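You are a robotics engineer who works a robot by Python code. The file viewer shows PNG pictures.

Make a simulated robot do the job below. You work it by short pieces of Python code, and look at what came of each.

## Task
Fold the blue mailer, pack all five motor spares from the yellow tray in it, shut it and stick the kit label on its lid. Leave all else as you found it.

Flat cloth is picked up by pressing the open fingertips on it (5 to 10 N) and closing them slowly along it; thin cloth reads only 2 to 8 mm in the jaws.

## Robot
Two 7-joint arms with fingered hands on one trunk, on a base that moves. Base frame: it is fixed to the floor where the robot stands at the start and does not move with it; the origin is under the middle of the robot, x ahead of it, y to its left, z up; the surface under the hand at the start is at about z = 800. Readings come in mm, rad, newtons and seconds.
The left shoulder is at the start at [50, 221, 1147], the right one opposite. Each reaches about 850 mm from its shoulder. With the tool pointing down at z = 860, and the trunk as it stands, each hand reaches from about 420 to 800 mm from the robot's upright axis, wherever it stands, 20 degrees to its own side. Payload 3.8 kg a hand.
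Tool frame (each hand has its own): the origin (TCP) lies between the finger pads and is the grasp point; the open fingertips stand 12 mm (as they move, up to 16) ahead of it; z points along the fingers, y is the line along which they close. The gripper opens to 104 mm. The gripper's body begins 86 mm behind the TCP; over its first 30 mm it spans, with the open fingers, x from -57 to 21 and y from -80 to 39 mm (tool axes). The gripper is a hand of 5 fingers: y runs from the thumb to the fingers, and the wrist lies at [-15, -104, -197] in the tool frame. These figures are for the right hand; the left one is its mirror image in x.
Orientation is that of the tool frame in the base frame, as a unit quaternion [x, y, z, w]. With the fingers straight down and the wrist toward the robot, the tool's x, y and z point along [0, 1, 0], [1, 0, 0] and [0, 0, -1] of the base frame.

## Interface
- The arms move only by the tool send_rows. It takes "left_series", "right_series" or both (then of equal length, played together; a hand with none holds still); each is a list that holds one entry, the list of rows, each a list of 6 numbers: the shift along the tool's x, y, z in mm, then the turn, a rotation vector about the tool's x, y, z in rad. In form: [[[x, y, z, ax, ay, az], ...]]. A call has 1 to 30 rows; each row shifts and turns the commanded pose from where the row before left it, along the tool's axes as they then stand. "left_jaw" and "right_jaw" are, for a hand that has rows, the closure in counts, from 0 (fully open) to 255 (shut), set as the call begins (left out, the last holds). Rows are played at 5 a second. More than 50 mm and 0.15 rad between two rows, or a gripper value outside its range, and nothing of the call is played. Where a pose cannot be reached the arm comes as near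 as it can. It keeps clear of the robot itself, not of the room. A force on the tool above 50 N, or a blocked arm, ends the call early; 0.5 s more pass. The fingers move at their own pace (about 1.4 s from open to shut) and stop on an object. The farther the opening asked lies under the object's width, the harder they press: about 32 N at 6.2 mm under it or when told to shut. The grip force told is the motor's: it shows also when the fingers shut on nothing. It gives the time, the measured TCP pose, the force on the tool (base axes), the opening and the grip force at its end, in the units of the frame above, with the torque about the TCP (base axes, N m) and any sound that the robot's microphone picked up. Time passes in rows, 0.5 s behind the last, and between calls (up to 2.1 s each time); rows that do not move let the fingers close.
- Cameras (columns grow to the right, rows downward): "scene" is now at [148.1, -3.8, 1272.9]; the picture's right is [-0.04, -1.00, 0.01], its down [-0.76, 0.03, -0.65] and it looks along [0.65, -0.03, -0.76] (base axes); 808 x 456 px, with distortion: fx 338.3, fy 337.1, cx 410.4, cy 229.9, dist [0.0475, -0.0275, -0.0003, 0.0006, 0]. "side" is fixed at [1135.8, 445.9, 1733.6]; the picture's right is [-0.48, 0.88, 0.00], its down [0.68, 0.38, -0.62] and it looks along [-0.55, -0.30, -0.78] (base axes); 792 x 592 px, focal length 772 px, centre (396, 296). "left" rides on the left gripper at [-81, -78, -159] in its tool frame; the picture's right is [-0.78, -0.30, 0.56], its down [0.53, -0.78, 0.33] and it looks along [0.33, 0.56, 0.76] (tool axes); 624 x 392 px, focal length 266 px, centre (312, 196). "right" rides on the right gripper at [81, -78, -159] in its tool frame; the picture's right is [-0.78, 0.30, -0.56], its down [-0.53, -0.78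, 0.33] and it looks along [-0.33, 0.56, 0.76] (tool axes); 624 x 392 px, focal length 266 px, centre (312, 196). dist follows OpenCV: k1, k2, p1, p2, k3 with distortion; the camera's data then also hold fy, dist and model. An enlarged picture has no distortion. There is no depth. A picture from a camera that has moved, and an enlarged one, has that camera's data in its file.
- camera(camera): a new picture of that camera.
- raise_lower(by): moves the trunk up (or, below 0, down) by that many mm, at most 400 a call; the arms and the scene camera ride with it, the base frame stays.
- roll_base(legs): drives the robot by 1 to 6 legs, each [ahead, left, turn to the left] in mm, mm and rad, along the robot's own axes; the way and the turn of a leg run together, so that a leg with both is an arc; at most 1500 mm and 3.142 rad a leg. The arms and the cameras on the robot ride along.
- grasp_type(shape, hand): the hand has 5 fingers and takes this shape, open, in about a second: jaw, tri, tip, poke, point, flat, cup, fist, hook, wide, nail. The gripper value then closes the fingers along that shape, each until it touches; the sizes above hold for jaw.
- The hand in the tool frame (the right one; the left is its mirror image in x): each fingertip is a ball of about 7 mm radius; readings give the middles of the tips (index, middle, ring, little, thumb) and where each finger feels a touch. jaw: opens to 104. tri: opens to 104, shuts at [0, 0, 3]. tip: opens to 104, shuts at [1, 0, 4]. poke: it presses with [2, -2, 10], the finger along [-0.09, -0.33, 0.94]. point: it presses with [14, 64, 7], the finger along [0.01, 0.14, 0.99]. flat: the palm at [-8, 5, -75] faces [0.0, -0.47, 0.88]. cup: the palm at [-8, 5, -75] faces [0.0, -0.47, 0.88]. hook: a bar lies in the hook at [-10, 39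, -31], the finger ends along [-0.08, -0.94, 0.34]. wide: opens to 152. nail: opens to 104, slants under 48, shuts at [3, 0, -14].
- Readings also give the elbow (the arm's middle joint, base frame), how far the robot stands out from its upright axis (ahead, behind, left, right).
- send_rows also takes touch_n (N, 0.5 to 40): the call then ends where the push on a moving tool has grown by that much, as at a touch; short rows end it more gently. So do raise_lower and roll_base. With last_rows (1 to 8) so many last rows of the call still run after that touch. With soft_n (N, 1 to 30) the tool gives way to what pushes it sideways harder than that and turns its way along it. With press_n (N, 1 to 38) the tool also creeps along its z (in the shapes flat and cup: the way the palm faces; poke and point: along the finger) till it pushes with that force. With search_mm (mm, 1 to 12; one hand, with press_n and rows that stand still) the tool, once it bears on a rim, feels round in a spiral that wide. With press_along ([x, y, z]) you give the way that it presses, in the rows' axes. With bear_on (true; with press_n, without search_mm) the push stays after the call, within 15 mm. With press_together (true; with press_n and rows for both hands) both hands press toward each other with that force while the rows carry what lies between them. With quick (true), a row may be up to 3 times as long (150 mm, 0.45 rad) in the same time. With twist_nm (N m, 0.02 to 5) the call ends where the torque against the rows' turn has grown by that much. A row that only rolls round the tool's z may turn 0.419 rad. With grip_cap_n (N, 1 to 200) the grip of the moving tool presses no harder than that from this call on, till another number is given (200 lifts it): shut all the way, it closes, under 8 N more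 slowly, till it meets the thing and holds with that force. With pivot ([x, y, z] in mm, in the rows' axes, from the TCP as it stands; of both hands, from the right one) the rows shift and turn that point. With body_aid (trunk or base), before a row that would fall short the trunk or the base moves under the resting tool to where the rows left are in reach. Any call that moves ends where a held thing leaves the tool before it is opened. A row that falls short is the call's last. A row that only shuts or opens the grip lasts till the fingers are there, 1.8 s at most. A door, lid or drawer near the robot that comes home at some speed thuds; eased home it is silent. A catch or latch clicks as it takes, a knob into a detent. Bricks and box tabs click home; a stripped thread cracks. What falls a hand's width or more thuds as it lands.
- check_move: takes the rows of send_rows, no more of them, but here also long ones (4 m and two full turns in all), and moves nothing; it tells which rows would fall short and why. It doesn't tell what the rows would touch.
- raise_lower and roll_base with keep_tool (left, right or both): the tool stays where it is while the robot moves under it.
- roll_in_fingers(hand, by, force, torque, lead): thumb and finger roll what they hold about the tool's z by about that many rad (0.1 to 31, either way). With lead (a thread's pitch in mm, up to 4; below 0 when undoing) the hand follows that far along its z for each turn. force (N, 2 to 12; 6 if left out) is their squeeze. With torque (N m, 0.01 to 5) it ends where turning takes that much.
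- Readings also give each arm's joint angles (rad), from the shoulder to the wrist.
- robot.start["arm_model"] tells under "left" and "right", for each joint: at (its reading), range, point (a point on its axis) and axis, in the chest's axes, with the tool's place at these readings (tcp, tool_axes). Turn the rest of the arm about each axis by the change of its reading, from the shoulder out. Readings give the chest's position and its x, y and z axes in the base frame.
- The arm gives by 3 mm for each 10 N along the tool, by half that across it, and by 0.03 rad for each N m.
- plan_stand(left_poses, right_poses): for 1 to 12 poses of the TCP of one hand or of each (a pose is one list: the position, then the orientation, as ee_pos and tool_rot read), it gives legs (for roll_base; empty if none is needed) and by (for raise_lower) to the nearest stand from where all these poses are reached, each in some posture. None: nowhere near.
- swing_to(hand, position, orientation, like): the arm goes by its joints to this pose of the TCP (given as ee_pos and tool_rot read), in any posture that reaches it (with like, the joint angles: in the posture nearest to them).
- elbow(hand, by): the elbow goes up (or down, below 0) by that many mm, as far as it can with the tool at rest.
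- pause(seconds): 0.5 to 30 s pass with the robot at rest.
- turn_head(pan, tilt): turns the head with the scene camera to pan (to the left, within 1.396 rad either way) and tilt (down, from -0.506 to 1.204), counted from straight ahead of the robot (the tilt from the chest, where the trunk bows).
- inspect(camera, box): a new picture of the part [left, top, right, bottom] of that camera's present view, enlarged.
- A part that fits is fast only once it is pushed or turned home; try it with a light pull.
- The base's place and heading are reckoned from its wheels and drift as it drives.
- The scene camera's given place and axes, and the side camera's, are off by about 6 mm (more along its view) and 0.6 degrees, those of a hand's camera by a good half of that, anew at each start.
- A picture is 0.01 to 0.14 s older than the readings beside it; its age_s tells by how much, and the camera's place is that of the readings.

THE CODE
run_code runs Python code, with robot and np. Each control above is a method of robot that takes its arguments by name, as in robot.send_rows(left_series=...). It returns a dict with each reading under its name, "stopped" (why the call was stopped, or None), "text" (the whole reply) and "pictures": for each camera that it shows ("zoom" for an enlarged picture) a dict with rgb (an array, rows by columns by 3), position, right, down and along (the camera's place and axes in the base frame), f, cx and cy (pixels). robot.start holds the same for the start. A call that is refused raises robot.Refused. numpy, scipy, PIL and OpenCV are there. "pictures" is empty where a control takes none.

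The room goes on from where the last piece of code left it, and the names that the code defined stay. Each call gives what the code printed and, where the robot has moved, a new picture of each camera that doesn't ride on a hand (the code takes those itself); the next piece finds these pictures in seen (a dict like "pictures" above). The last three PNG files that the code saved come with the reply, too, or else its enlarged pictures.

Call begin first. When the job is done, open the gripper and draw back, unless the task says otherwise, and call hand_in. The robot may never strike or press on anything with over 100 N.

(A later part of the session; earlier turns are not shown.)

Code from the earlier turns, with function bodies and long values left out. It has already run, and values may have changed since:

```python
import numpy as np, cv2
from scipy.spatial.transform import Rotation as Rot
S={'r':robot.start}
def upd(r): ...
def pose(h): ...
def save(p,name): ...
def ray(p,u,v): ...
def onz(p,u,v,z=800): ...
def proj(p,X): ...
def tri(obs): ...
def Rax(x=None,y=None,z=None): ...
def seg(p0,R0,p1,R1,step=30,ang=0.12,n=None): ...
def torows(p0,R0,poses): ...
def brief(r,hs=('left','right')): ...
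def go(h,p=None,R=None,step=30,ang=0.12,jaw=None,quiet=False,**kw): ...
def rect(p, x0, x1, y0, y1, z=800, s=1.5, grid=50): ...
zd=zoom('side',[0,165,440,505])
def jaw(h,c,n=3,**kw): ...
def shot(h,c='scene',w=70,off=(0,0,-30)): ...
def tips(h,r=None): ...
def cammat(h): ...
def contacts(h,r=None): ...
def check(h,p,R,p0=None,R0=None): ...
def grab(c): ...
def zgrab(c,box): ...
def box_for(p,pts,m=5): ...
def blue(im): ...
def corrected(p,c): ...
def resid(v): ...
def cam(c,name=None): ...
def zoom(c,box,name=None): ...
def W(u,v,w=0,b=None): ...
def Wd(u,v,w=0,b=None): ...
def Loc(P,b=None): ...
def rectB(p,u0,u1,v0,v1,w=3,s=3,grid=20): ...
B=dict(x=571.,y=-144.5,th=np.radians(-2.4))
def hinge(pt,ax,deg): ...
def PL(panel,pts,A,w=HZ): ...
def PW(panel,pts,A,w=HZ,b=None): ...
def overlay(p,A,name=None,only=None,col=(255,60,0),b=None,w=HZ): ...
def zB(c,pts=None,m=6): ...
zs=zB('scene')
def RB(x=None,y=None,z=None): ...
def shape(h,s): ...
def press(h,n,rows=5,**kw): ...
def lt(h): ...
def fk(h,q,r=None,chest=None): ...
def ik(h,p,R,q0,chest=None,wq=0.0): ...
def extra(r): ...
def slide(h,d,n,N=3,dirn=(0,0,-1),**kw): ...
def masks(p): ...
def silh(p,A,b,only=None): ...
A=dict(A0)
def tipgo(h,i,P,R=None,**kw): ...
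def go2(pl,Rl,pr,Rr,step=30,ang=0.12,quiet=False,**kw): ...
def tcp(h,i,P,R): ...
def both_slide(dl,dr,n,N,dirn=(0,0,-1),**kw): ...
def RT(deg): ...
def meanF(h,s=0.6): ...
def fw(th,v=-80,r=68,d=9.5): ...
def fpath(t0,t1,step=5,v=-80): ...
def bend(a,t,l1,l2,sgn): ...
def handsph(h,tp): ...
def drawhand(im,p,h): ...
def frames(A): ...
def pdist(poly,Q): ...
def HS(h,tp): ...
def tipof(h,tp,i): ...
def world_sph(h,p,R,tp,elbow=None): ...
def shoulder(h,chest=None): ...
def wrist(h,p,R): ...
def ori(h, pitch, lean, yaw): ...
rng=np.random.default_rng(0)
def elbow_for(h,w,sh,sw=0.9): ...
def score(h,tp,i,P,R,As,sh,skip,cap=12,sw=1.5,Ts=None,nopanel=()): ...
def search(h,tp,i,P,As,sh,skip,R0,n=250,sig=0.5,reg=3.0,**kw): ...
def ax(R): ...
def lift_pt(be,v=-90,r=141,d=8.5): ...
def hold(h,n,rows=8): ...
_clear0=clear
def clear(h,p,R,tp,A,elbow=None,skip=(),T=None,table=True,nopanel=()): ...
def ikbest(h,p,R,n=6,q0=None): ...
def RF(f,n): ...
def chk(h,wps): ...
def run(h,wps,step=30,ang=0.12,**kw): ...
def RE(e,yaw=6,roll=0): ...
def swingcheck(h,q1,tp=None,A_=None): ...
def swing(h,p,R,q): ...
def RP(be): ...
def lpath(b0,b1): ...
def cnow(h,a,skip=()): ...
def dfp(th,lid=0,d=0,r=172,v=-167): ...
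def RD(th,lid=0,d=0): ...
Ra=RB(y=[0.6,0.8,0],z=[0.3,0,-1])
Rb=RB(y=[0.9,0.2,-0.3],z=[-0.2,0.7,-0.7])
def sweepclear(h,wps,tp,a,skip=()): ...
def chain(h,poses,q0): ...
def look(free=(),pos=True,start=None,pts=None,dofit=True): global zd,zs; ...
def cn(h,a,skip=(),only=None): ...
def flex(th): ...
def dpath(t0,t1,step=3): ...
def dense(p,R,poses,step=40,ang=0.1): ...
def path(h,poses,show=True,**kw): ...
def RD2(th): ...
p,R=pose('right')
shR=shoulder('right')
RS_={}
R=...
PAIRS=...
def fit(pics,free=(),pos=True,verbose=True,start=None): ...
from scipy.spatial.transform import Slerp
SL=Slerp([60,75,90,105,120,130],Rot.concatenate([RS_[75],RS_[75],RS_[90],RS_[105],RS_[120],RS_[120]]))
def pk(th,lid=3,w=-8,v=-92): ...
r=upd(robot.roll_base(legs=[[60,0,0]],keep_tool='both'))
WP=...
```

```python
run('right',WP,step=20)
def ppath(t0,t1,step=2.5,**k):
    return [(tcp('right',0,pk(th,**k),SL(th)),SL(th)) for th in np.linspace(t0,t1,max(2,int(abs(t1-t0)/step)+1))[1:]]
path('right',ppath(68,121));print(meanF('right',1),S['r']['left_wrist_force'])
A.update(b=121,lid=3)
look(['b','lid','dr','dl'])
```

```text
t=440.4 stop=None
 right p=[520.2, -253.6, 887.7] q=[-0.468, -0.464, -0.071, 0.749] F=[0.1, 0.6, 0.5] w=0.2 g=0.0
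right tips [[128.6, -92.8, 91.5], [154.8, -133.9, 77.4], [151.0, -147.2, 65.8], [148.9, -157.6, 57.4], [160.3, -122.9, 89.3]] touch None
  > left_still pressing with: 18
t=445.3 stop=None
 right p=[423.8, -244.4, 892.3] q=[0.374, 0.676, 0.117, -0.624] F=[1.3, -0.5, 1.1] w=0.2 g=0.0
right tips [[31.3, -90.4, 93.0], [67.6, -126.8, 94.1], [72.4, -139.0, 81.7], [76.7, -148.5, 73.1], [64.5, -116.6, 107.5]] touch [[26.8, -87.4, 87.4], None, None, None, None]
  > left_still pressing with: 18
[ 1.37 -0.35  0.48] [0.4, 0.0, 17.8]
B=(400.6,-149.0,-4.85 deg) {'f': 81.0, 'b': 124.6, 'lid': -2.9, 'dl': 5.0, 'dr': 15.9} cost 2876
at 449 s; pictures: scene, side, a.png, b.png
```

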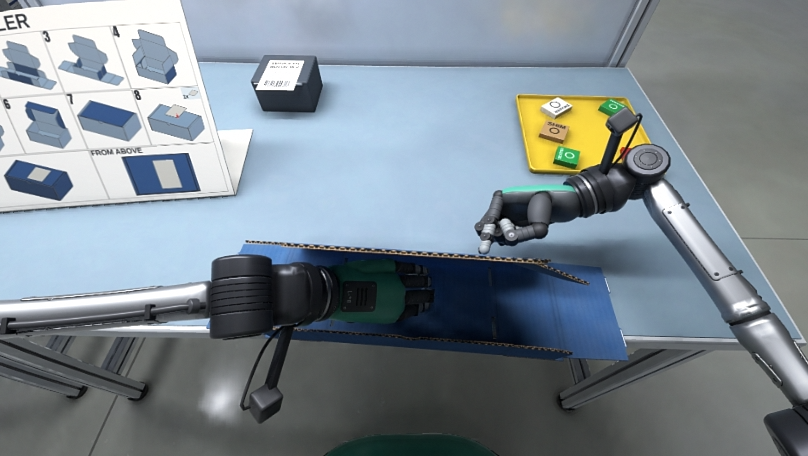

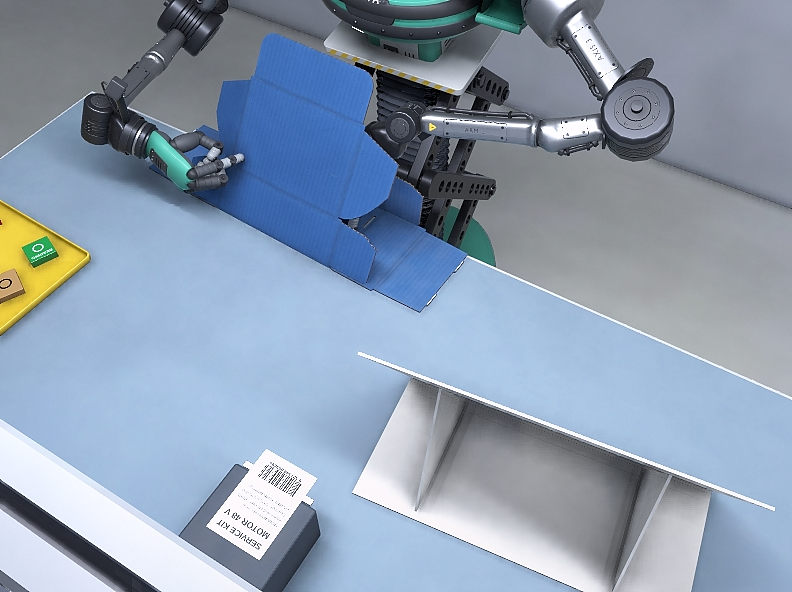

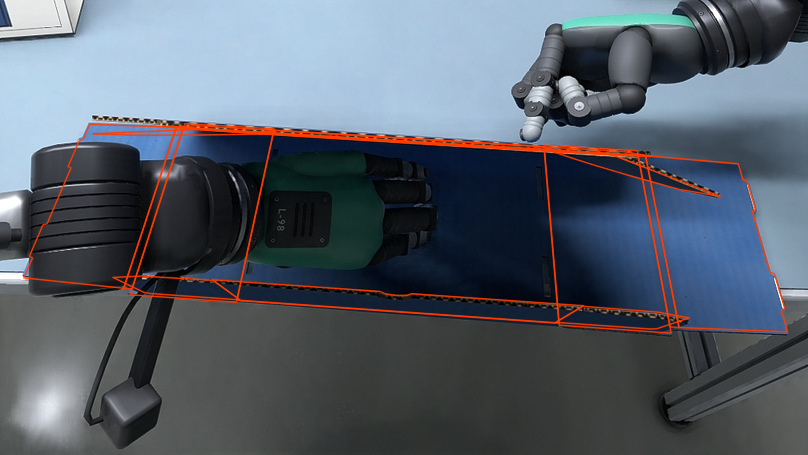

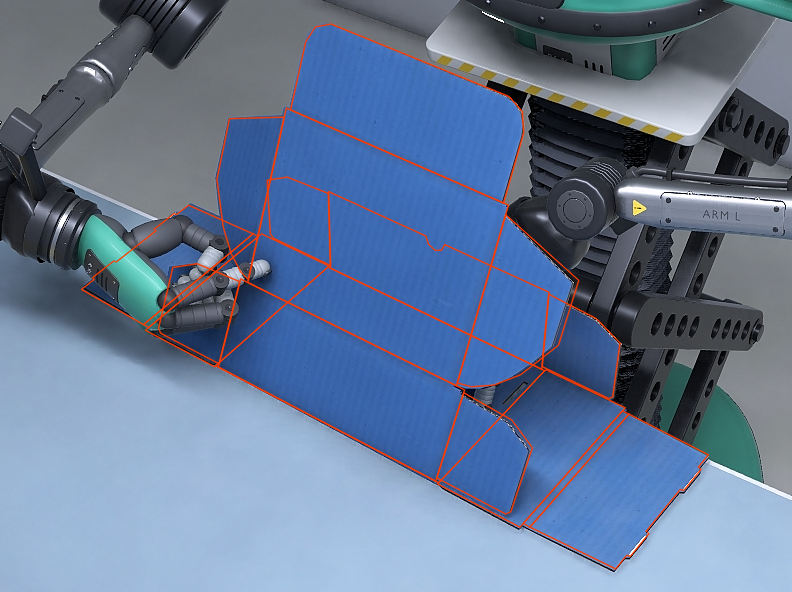

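```python
path('right',ppath(121,76,3,lid=0))
A.update(b=90,lid=0,dl=0,dr=17)
look(['b','lid'],pos=False)
upd(robot.pause(seconds=20))
look(['b','lid'],pos=False)
upd(robot.pause(seconds=30))
look(['b','lid','f'])
```

```text
t=454.2 stop=None
 right p=[505.5, -252.9, 896.7] q=[-0.463, -0.467, -0.072, 0.749] F=[0.4, -0.3, 0.2] w=0.2 g=0.0
right tips [[112.5, -91.1, 99.7], [138.7, -134.1, 86.2], [134.9, -147.2, 74.5], [132.9, -157.6, 66.0], [144.0, -123.1, 98.2]] touch None
  > left_still pressing with: 18
B=(400.6,-149.0,-4.85 deg) {'f': 81.0, 'b': 94.4, 'lid': 3.0, 'dr': 17.0} cost 5378
B=(400.6,-149.0,-4.85 deg) {'f': 81.0, 'b': 95.4, 'lid': 1.7, 'dr': 17.0} cost 4773
B=(400.6,-149.0,-5.25 deg) {'f': 74.8, 'b': 95.0, 'lid': 2.2, 'dr': 17.0} cost 4394
at 513 s; pictures: scene, side, a.png, b.png
```

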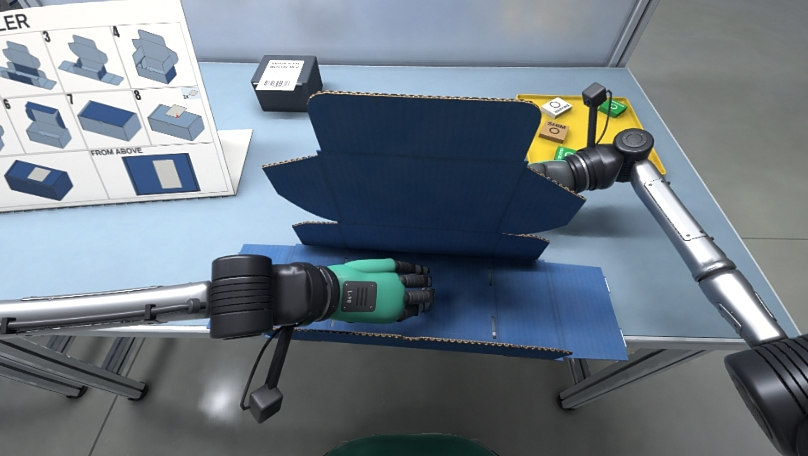

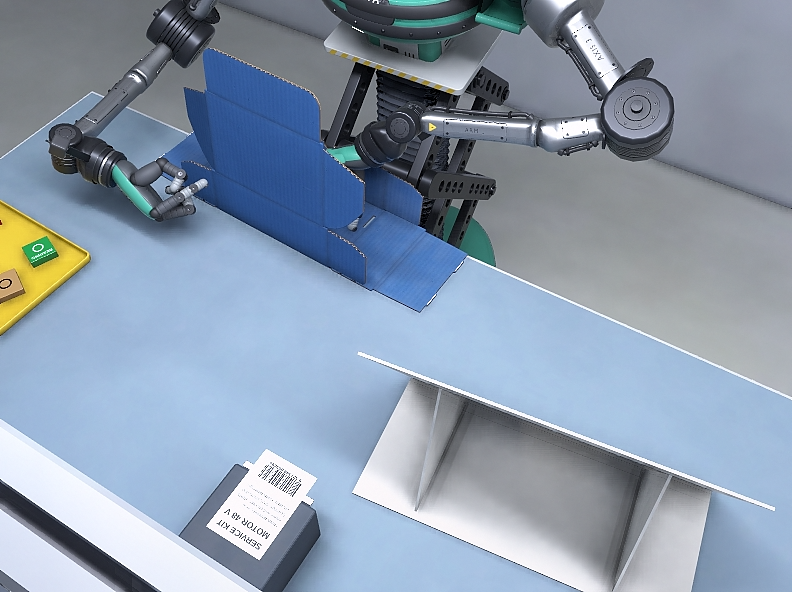

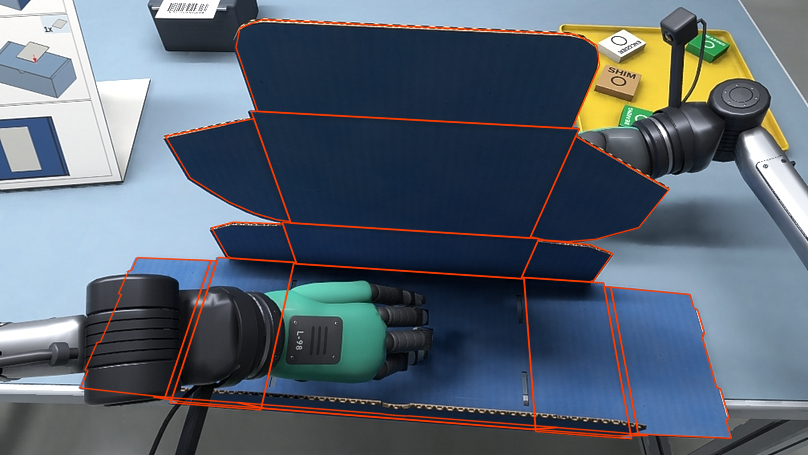

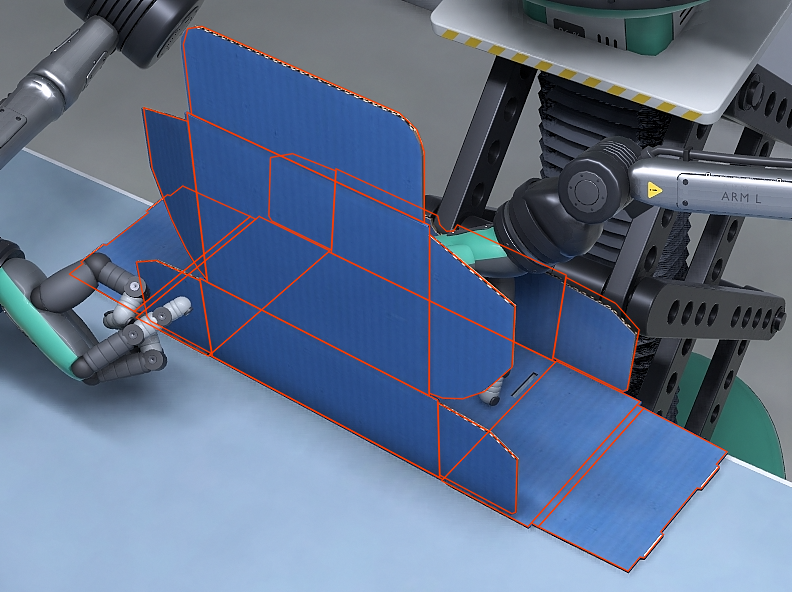

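```python
A.update(f=83)
WP=[(tcp('right',0,W(130,-240,130),SL(75)),SL(75)),(tcp('right',0,W(40,-270,170),Rb),Rb)]
print(sweepclear('right',WP,'poke',A)); 
if chk('right',WP): run('right',WP)
p,R=pose('left');go('left',p+Wd(-6,0,18),quiet=True)
RH=ori('left',0,8,0)
tipgo('left',0,W(-4,-14,28),RH,quiet=True)
r=upd(robot.roll_base(legs=[[-110,0,0]],keep_tool='both')); extra(r); print(r['robot x, y, heading'],r['stopped']);BODY=r['robot x, y, heading'][:2]
look(['b','f'])
print(cn('left',A),cn('left',dict(A,f=122)))
```

```text
(37.7, 'table', 'f3', [116.0, -113.0, 100.0])
every row is in reach
t=519.0 stop=None
 right p=[415.1, -426.0, 970.0] q=[0.676, 0.625, 0.209, -0.331] F=[1.2, 0.2, 0.2] w=0.2 g=0.1
right tips [[39.2, -269.9, 169.9], [43.7, -314.2, 196.9], [41.8, -331.4, 192.0], [40.5, -344.6, 189.4], [45.3, -298.6, 203.9]] touch None
  > left_still pressing with: 18
[-71.2, -138.9, -0.004] None
B=(400.0,-149.0,-5.14 deg) {'f': 80.6, 'b': 95.0, 'lid': 2.2, 'dr': 17.0} cost 2221
(15.2, 'dl', 'wrist') (13.4, 'f', 'f0')
at 527 s; pictures: scene, side, a.png, b.png
```

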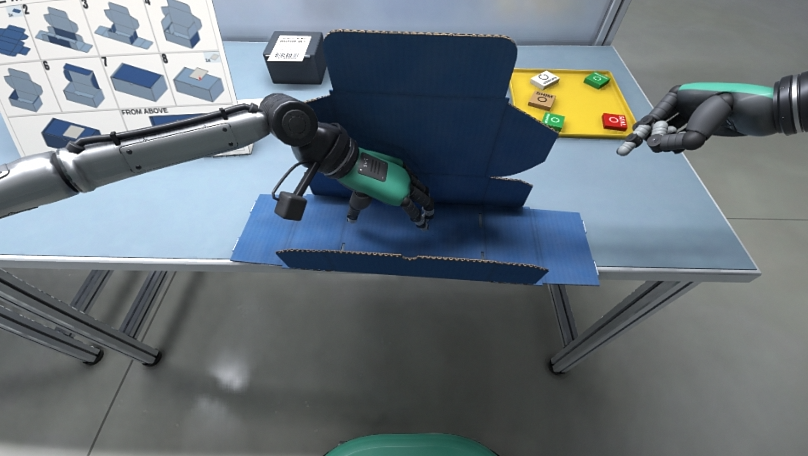

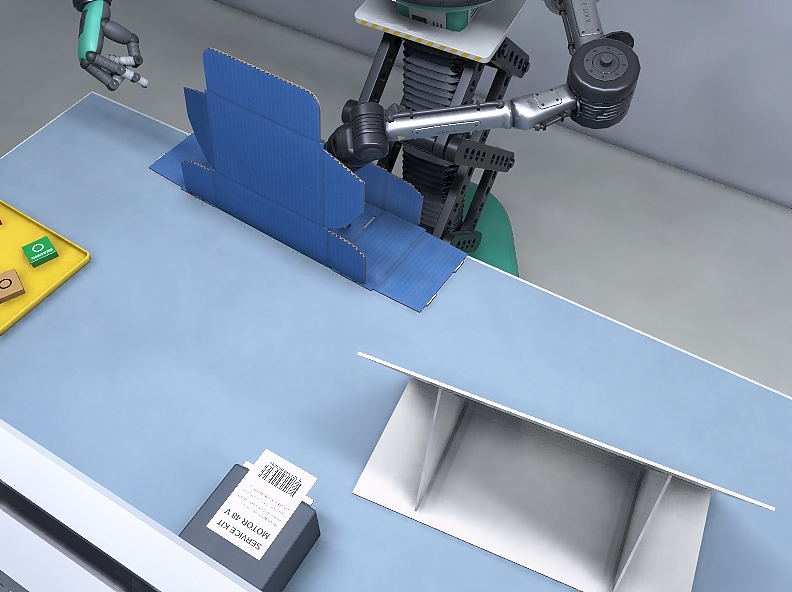

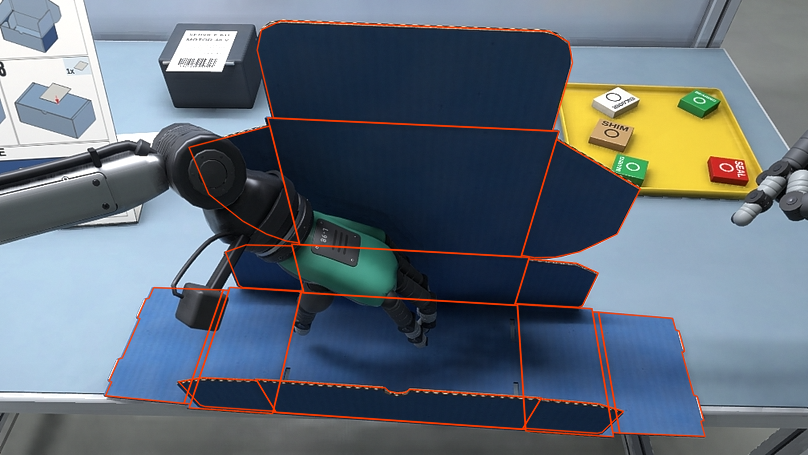

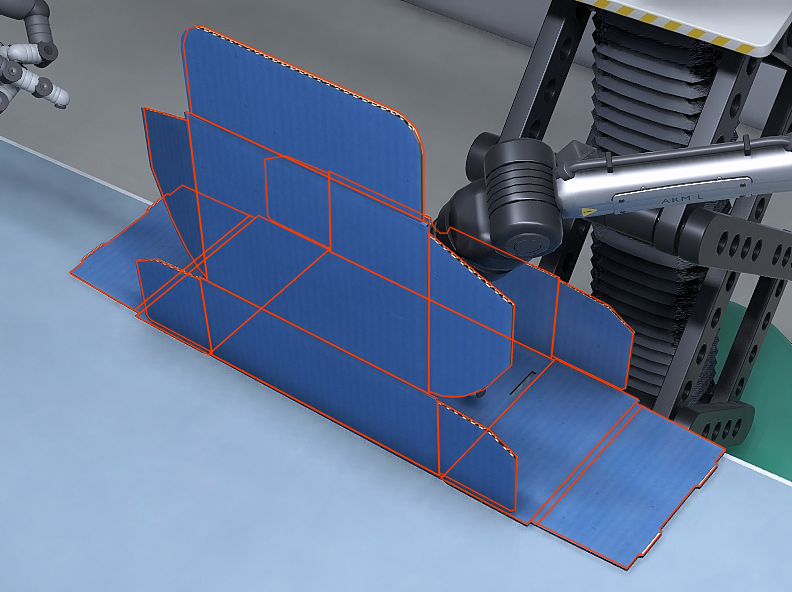

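```python
tipgo('left',0,W(-4,-14,3),RH,step=3,touch_n=3,quiet=True);hold('left',18)
def multi(h,tp,i,PA,skip,R0,n=150,sig=0.3,reg=3.0,other=None,cap=12,sw=1.3):
    # one orientation for several (point, state) pairs
    sh=shoulder(h);Ts=[frames(a) for _,a in PA]
    def f(R):
        s=min((score(h,tp,i,P,R,[a],sh,skip,cap=cap,sw=sw,Ts=[T]) for (P,a),T in zip(PA,Ts)),key=lambda x:x[0]);v=s[0]
        if other is not None:
            d=1e9
            for P,a in PA:
                X,rad,_=world_sph(h,P-R.apply(tipof(h,tp,i)),R,tp);d=min(d,(np.linalg.norm(X[:,None]-other[0][None],axis=-1)-rad[:,None]-other[1][None]).min())
            v-=max(0,25-d);s=s+('other',round(d))
        return (round(v-reg*(R*R0.inv()).magnitude(),1),)+s[1:]
    R=R0;best=f(R)
    for k in range(n):
        R1=Rot.from_rotvec(rng.normal(size=3)*sig*(1-k/n)**2+rng.normal(size=3)*0.02)*R;s=f(R1)
        if s[0]>best[0]: R,best=R1,s
    return R,best
def osph(h):
    p,R=pose(h);return world_sph(h,p,R,S['r'][h+'_fingertips'],np.array(S['r'][h+'_elbow']))
def fp(th,v=-75,r=68,w=-7.5): return PW('f',[(-76.5-r,v)],dict(f=th),w=w)[0]
RFW,b=multi('right','poke',0,[(fp(th),dict(A,f=th)) for th in(82,100,121)],['t0'],RB(y=[0.3,0.8,0.5],z=[0.8,0,-0.6]),other=osph('left'));print(b,ax(RFW))
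WP=[(tcp('right',0,W(-60,-240,170),Ra),Ra),(tcp('right',0,W(-125,-130,130),RFW),RFW),(tcp('right',0,fp(70),RFW),RFW)]
print(sweepclear('right',WP,'poke',A));ok=chk('right',WP+[(tcp('right',0,fp(121),RFW),RFW)])
```

```text
t=533.4 stop=None
 left p=[407.2, -105.4, 812.6] q=[0.996, -0.044, 0.075, 0.014] F=[-0.4, 5.6, 19.3] w=94.4 g=0.0
left tips [[-2.5, -14.2, 9.6], [15.2, -16.7, 11.1], [30.8, -15.7, 18.3], [42.4, -12.1, 39.3], [3.5, 101.6, 10.2]] touch [None, [12.0, -18.3, 3.7], None, None, [1.9, 107.2, 2.6]]
(8.7, (10.8, 'f', 'f0'), 309, 31, 'other', 62) x[-0.49, 0.21, -0.85] y[-0.35, 0.84, 0.41] z[0.8, 0.49, -0.34]
(12.0, 'f', 't0', [-109.0, -77.0, 66.0])
right hand would fall short: row 5, 6, 7, 8, 9, 10, 11 (row 5: joint 4 at its end (1 is at the shoulder); short by 31.0 mm and 0.262 rad; another posture of the arm reaches the last pose; with body_aid the robot looks for a place from which the rows are in reach)
at 536 s; pictures: scene, side
```

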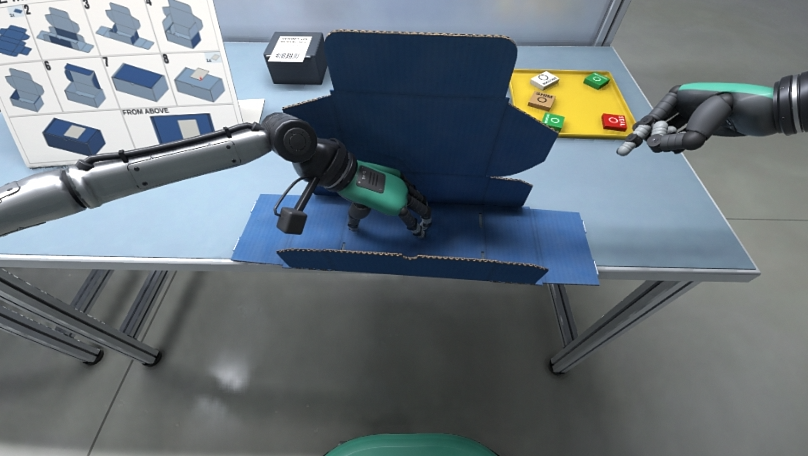

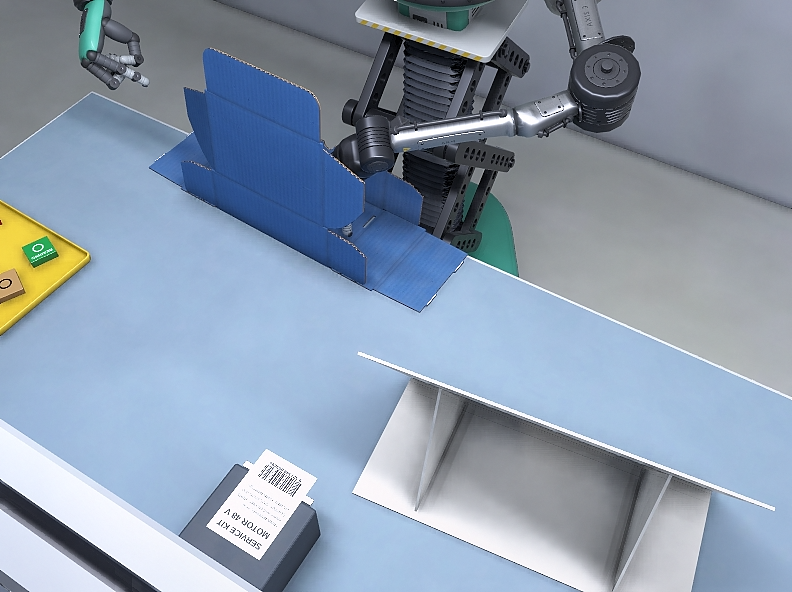

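```python
r=upd(robot.roll_base(legs=[[-90,0,0]],keep_tool='both')); extra(r); print(r['robot x, y, heading'],r['stopped']);BODY=r['robot x, y, heading'][:2]
hold('left',18,4)
RFW,b=multi('right','poke',0,[(fp(th),dict(A,f=th)) for th in(82,100,121)],['t0'],ori('right',5,40,10),other=osph('left'),n=100,reg=6,cap=8);print(b,ax(RFW))
WP=[(tcp('right',0,W(-60,-240,170),Ra),Ra),(tcp('right',0,W(-115,-130,120),RFW),RFW),(tcp('right',0,fp(70),RFW),RFW)]
print(sweepclear('right',WP,'poke',A));ok=chk('right',WP+[(tcp('right',0,fp(121),RFW),RFW)]);print(S['r']['right_joint angles'])
look()
```

```text
> left_still pressing with: 18
[-163.8, -137.3, 0.0] None
t=542.1 stop=None
 left p=[406.8, -105.9, 811.4] q=[0.996, -0.044, 0.076, 0.011] F=[0.8, 2.4, 19.4] w=92.5 g=0.0
left tips [[-3.3, -14.8, 9.4], [14.5, -15.4, 10.0], [30.4, -16.3, 16.8], [42.0, -12.8, 37.8], [3.1, 101.1, 9.4]] touch [None, [12.3, -19.0, 2.0], None, None, [0.1, 107.1, 2.3]]
(6.1, (8.1, 'f', 'f0'), 311, 27, 'other', 54) x[-0.65, -0.11, -0.75] y[-0.16, 0.99, -0.01] z[0.74, 0.11, -0.66]
(10.9, 'f', 't0', [-110.0, -89.0, 81.0])
every row is in reach
[0.789, 0.932, -0.311, 1.484, 1.562, -1.278, 0.473]
B=(400.2,-149.0,-5.19 deg) {'f': 80.6, 'b': 95.0, 'lid': 2.2, 'dr': 17.0} cost 2615
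at 546 s; pictures: scene, side, a.png, b.png
```

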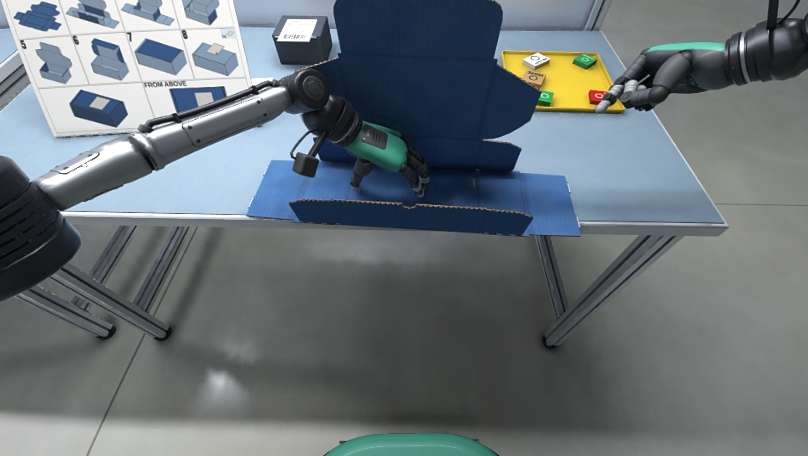

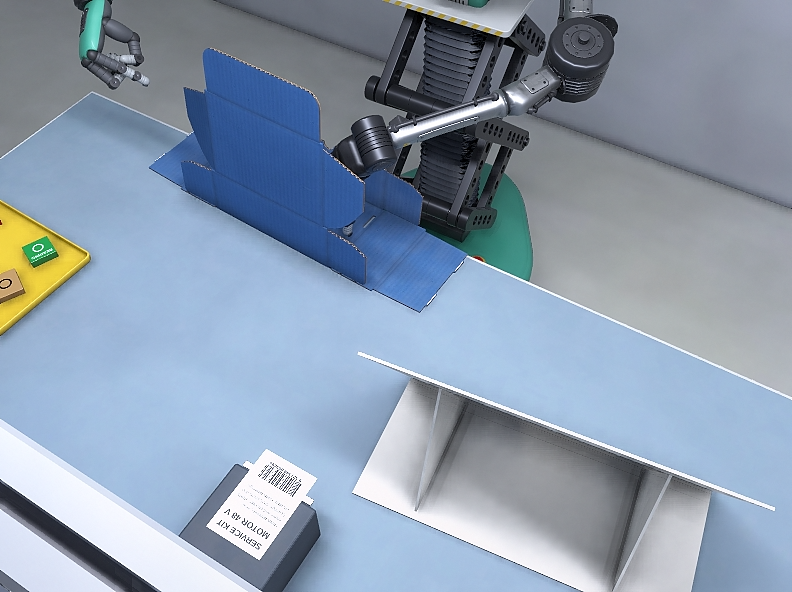

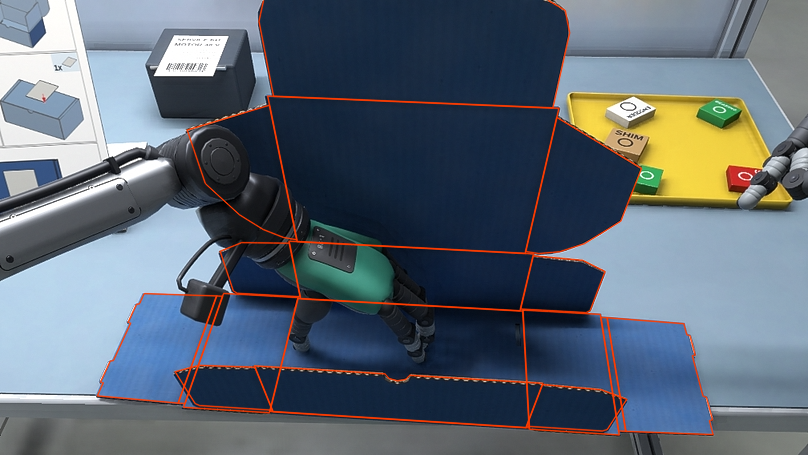

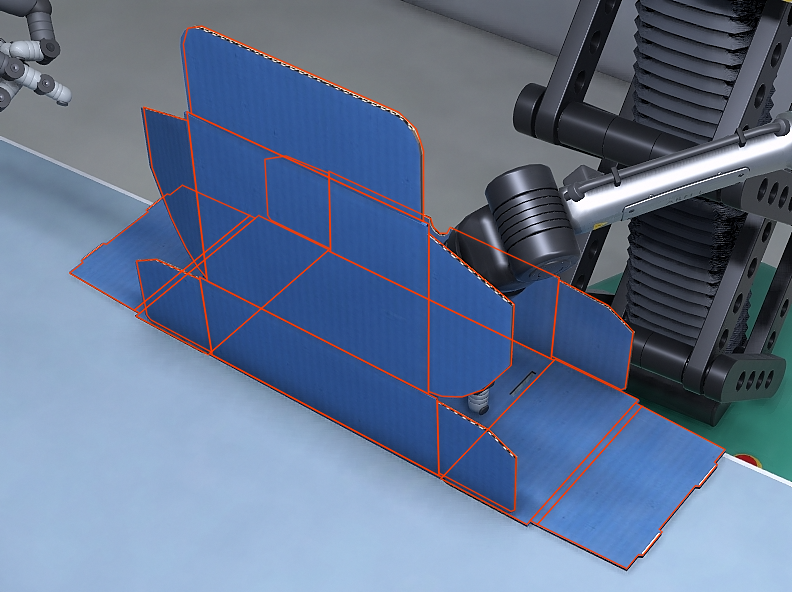

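```python
run('right',WP,step=25)
path('right',[(tcp('right',0,fp(th),RFW),RFW) for th in np.linspace(74,120,14)]);print(meanF('right',1))
L=Loc(tips('right')[0]);print('angle',180-np.degrees(np.arctan2(L[2]-1.5,L[0]+76.5))+np.degrees(np.arcsin(9/np.hypot(L[2]-1.5,L[0]+76.5))))
path('right',[(tcp('right',0,fp(th),RFW),RFW) for th in np.linspace(117,75,10)])
run('right',[(tcp('right',0,W(-125,-175,62),RFW),RFW)])
A['f']=91;look(['f'])
```

```text
t=554.0 stop=None
 right p=[286.1, -215.0, 868.6] q=[-0.031, 0.91, 0.013, 0.413] F=[0.2, -0.1, -0.3] w=0.2 g=0.1
right tips [[-107.2, -76.1, 64.0], [-135.7, -85.2, 106.6], [-131.2, -87.0, 123.9], [-128.7, -88.5, 137.1], [-142.3, -84.6, 90.8]] touch None
  > left_still pressing with: 18
t=557.6 stop=None
 right p=[342.8, -219.5, 869.9] q=[-0.033, 0.91, 0.01, 0.413] F=[-1.9, 0.3, 0.6] w=0.2 g=0.2
right tips [[-50.7, -77.7, 65.9], [-78.9, -84.3, 107.9], [-74.3, -86.0, 125.2], [-71.9, -87.4, 138.5], [-85.4, -83.8, 92.1]] touch [[-42.0, -73.2, 66.6], None, None, None, None]
  > left_still pressing with: 18
[-1.95 -0.78  0.65]
angle 119.59795147695445
t=561.7 stop=None
 right p=[290.8, -212.5, 866.3] q=[-0.033, 0.911, 0.01, 0.411] F=[0.7, 0.1, -0.2] w=0.2 g=0.1
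right tips [[-103.1, -71.8, 63.3], [-131.1, -82.0, 104.4], [-126.5, -83.7, 121.7], [-124.0, -85.1, 135.0], [-137.8, -81.5, 88.6]] touch None
  > left_still pressing with: 18
t=563.2 stop=None
 right p=[259.8, -314.3, 866.2] q=[-0.032, 0.911, 0.013, 0.411] F=[0.5, -2.0, -0.8] w=0.2 g=0.0
right tips [[-124.7, -176.0, 63.2], [-152.7, -186.5, 104.3], [-148.1, -188.2, 121.6], [-145.6, -189.7, 134.8], [-159.4, -185.9, 88.5]] touch None
  > left_still pressing with: 18
B=(400.6,-149.4,-5.19 deg) {'f': 91.2, 'b': 95.0, 'lid': 2.2, 'dr': 17.0} cost 2427
at 565 s; pictures: scene, side, a.png, b.png
```

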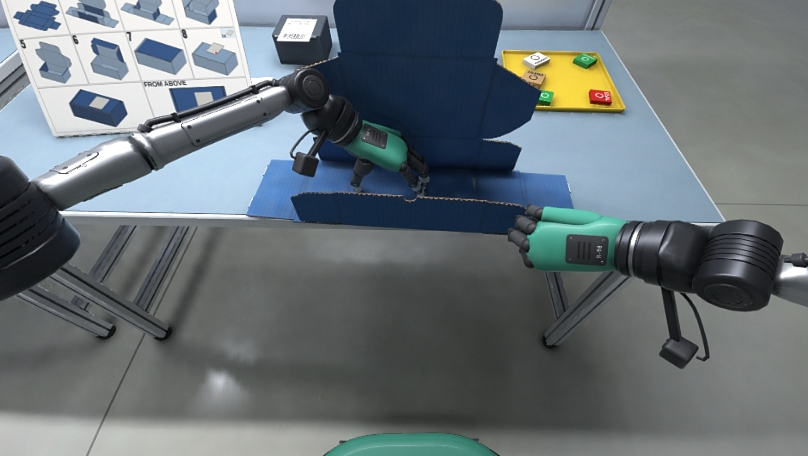

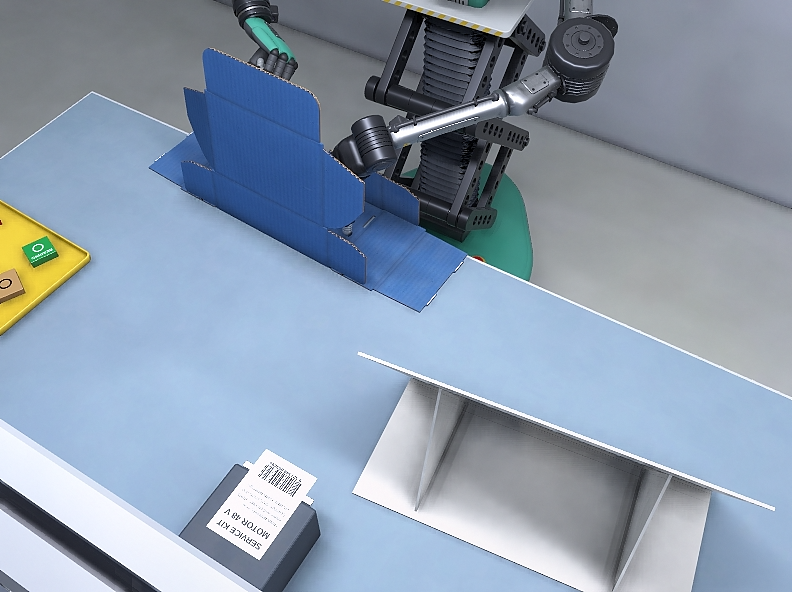

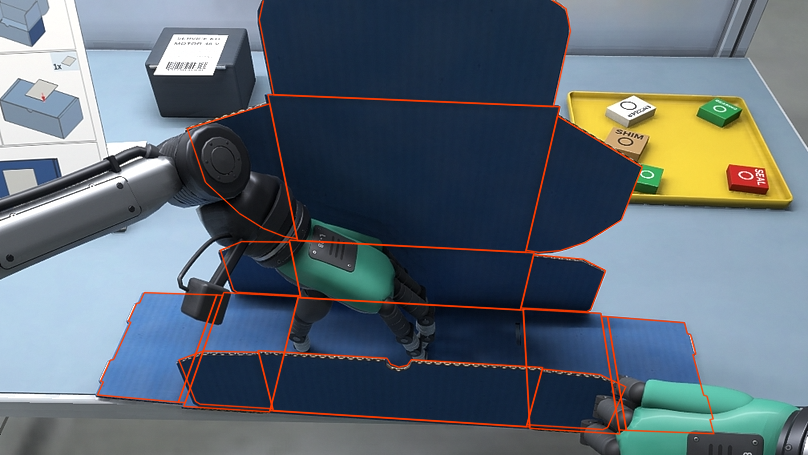

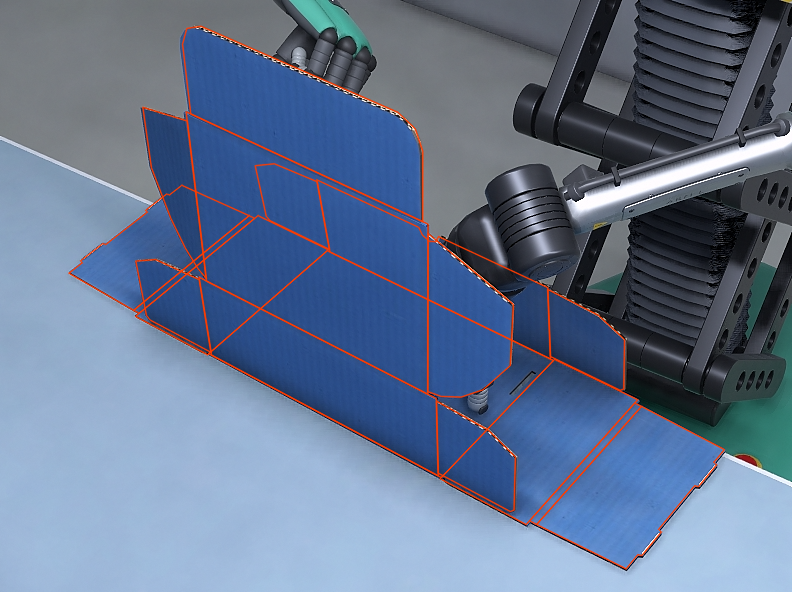

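```python
def ep(name,ang,r=58,z=38,w=-7.5,base=None):
    s=1 if name[2]=='l' else -1;k=-1 if name[1]=='f' else 1
    return PW(name,[(k*(76.5+z),s*(117.5+r))],dict(base or A,**{name:ang}),w=w)[0]
def plan_ear(h,name,R0,angs=(-5,40,80,121),tp='poke',**k):
    Rs=[];R=R0;oth=osph('left' if h=='right' else 'right')
    for a in angs:
        R,b=multi(h,tp,0,[(ep(name,a,**k),dict(A,**{name:a}))],['t0'],R,other=oth,n=110,reg=6,cap=8,sig=0.35);Rs.append(R);print(a,b,ax(R))
    return Slerp([-60]+list(angs)+[150],Rot.concatenate([Rs[0]]+Rs+[Rs[-1]]))
SE=plan_ear('right','efr',ori('right',20,35,15))
def epath(h,name,SE,a0,a1,step=6,**k):
    return [(tcp(h,0,ep(name,a,**k),SE(a)),SE(a)) for a in np.linspace(a0,a1,max(2,int(abs(a1-a0)/step)+1))]
print([ _clear0('right',p,R,'poke',dict(A,efr=a),None,['t0'])[0] for a,(p,R) in zip(np.linspace(0,120,13),epath('right','efr',SE,0,120,10))])
ok=chk('right',epath('right','efr',SE,-20,121,30))
```

```text
-5 (7.0, (8.1, 'efr', 'f2'), 347, 21, 'other', 154) x[-0.71, 0.17, -0.69] y[-0.06, 0.95, 0.3] z[0.7, 0.25, -0.66]
40 (4.2, (8.1, 'efr', 'f0'), 505, 75, 'other', 139) x[-0.56, 0.1, -0.82] y[-0.57, 0.67, 0.48] z[0.59, 0.74, -0.32]
80 (np.float64(-0.8), (0.3, 'efr', 'f0'), 546, 85, 'other', 102) x[-0.5, 0.0, -0.87] y[-0.71, 0.57, 0.41] z[0.49, 0.82, -0.29]
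121 (-10.4, (-10.0, 'efr', 'f0'), 523, 73, 'other', 63) x[-0.51, -0.02, -0.86] y[-0.68, 0.63, 0.39] z[0.53, 0.78, -0.33]
[7.3, 7.0, 6.8, 6.7, 6.5, 4.6, 2.5, 0.3, -2.0, -5.2, -8.4, -9.7, -11.4]
every row is in reach
at 568 s; pictures: scene, side
```

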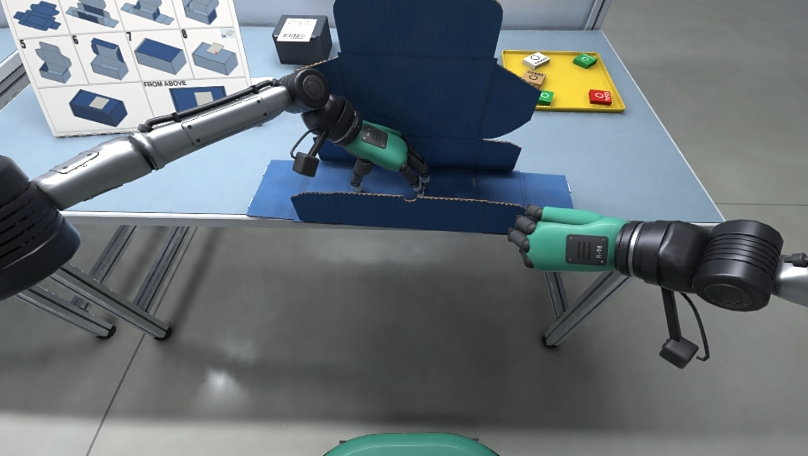

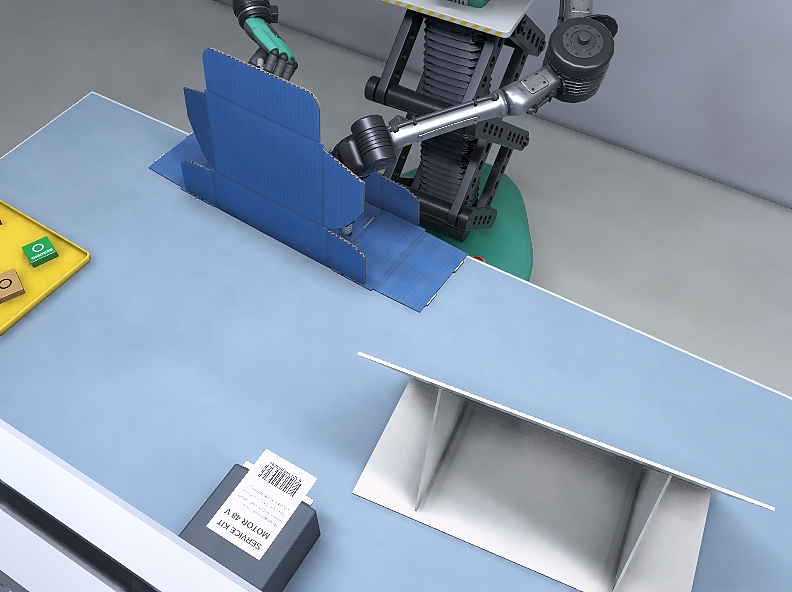

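```python
def plan_ear(h,name,R0s,angs=(-5,40,80,121),tp='poke',n=90,**k):
    Rs=[];oth=osph('left' if h=='right' else 'right')
    for a,R0 in zip(angs,R0s):
        R,b=multi(h,tp,0,[(ep(name,a,**k),dict(A,**{name:a}))],['t0'],R0,other=oth,n=n,reg=8,cap=7,sig=0.3);Rs.append(R);print(a,b,ax(R))
    return Slerp([-60]+list(angs)+[150],Rot.concatenate([Rs[0]]+Rs+[Rs[-1]]))
R0s=[RB(y=[0.4,0.6,0.7],z=[0.75,0.25,-0.6]),RB(y=[0.6,0.2,0.75],z=[0.5,0.6,-0.6]),RB(y=[0.85,0.1,0.5],z=[0.2,0.75,-0.6]),RB(y=[0.95,0.2,0.2],z=[-0.1,0.75,-0.65])]
SE=plan_ear('right','efr',R0s,z=45)
print([ _clear0('right',p,R,'poke',dict(A,efr=a),None,['t0'])[0] for a,(p,R) in zip(np.linspace(0,120,13),epath('right','efr',SE,0,120,10,z=45))])
ok=chk('right',epath('right','efr',SE,-20,121,30,z=45))
```

```text
-5 (4.5, (7.0, 'efr', 'f0'), 387, 52, 'other', 160) x[-0.49, 0.72, -0.49] y[0.08, 0.59, 0.8] z[0.87, 0.36, -0.35]
40 (2.0, (7.0, 'efr', 'f0'), 466, 78, 'other', 140) x[-0.5, 0.77, 0.4] y[0.3, -0.28, 0.91] z[0.81, 0.58, -0.09]
80 (3.9, (7.1, 'efr', 'f0'), 426, 33, 'other', 102) x[-0.31, 0.48, 0.82] y[0.87, -0.2, 0.45] z[0.38, 0.86, -0.35]
121 (7.0, (7.5, 'efr', 'th'), 442, 14, 'other', 62) x[-0.28, 0.61, 0.74] y[0.95, 0.26, 0.15] z[-0.1, 0.75, -0.65]
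[4.4, 2.9, 2.5, 3.4, 5.3, 4.4, 4.1, 4.6, 5.6, 5.7, 5.9, 6.4, 7.1]
every row is in reach
at 570 s; pictures: scene, side
```

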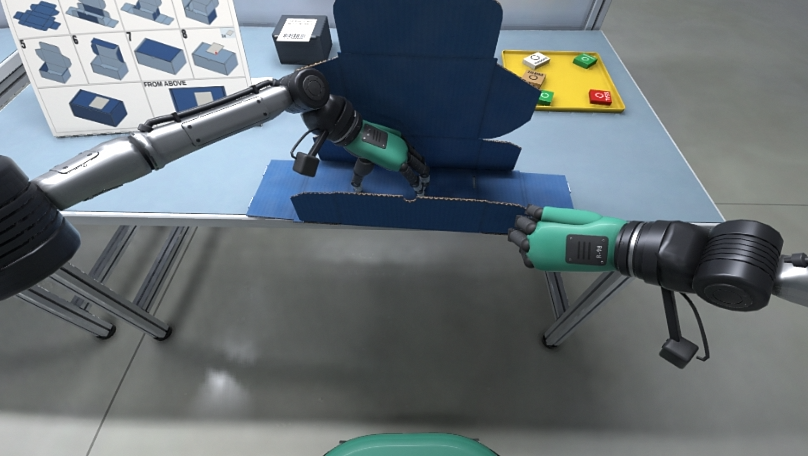

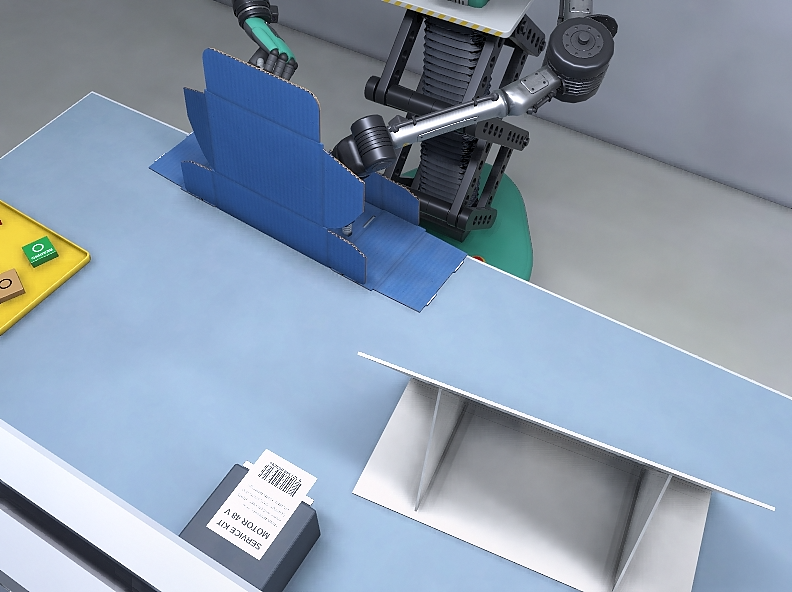

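```python
SE=Slerp([-60,-5,80,121,150],Rot.concatenate([SE(-5),SE(-5),SE(80),SE(121),SE(121)]))
print([ _clear0('right',p,R,'poke',dict(A,efr=a),None,['t0']) for a,(p,R) in zip(np.linspace(0,120,7),epath('right','efr',SE,0,120,20,z=45))])
if chk('right',epath('right','efr',SE,-20,121,30,z=45)):
    run('right',epath('right','efr',SE,-20,-8,12,z=45))
    path('right',epath('right','efr',SE,-4,60,4,z=45));print(meanF('right'))
    A['efr']=60;look(['f','efr'],pos=False)
```

```text
[(3.9, 'efr', 'f0'), (-1.4, 'efr', 'f0'), (-3.0, 'efr', 'f0'), (-0.3, 'efr', 'f0'), (5.6, 'efr', 'f0'), (5.9, 'efr', 'f0'), (7.1, 'efr', 'th')]
every row is in reach
t=574.8 stop=None
 right p=[291.0, -316.9, 846.8] q=[0.291, 0.767, 0.35, 0.452] F=[0.5, -0.4, -0.2] w=0.2 g=0.1
right tips [[-92.9, -173.7, 46.1], [-130.5, -202.9, 63.9], [-130.1, -218.7, 72.5], [-130.9, -230.6, 79.0], [-133.4, -188.3, 55.4]] touch None
  > left_still pressing with: 18
t=579.0 stop=None
 right p=[355.2, -303.4, 844.1] q=[0.541, 0.658, 0.524, -0.011] F=[-0.6, -0.9, 0.3] w=0.2 g=0.1
right tips [[-27.5, -153.5, 44.2], [-53.1, -198.5, 56.6], [-51.4, -214.9, 49.4], [-50.8, -227.6, 44.7], [-56.8, -183.8, 64.6]] touch [[-23.5, -147.5, 45.9], None, None, None, None]
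  > left_still pressing with: 18
[-1.06 -0.96 -0.02]
B=(400.6,-149.4,-5.19 deg) {'f': 91.2, 'b': 95.0, 'efr': 60.0, 'lid': 2.2, 'dr': 17.0} cost 2798
at 582 s; pictures: scene, side, a.png, b.png
```

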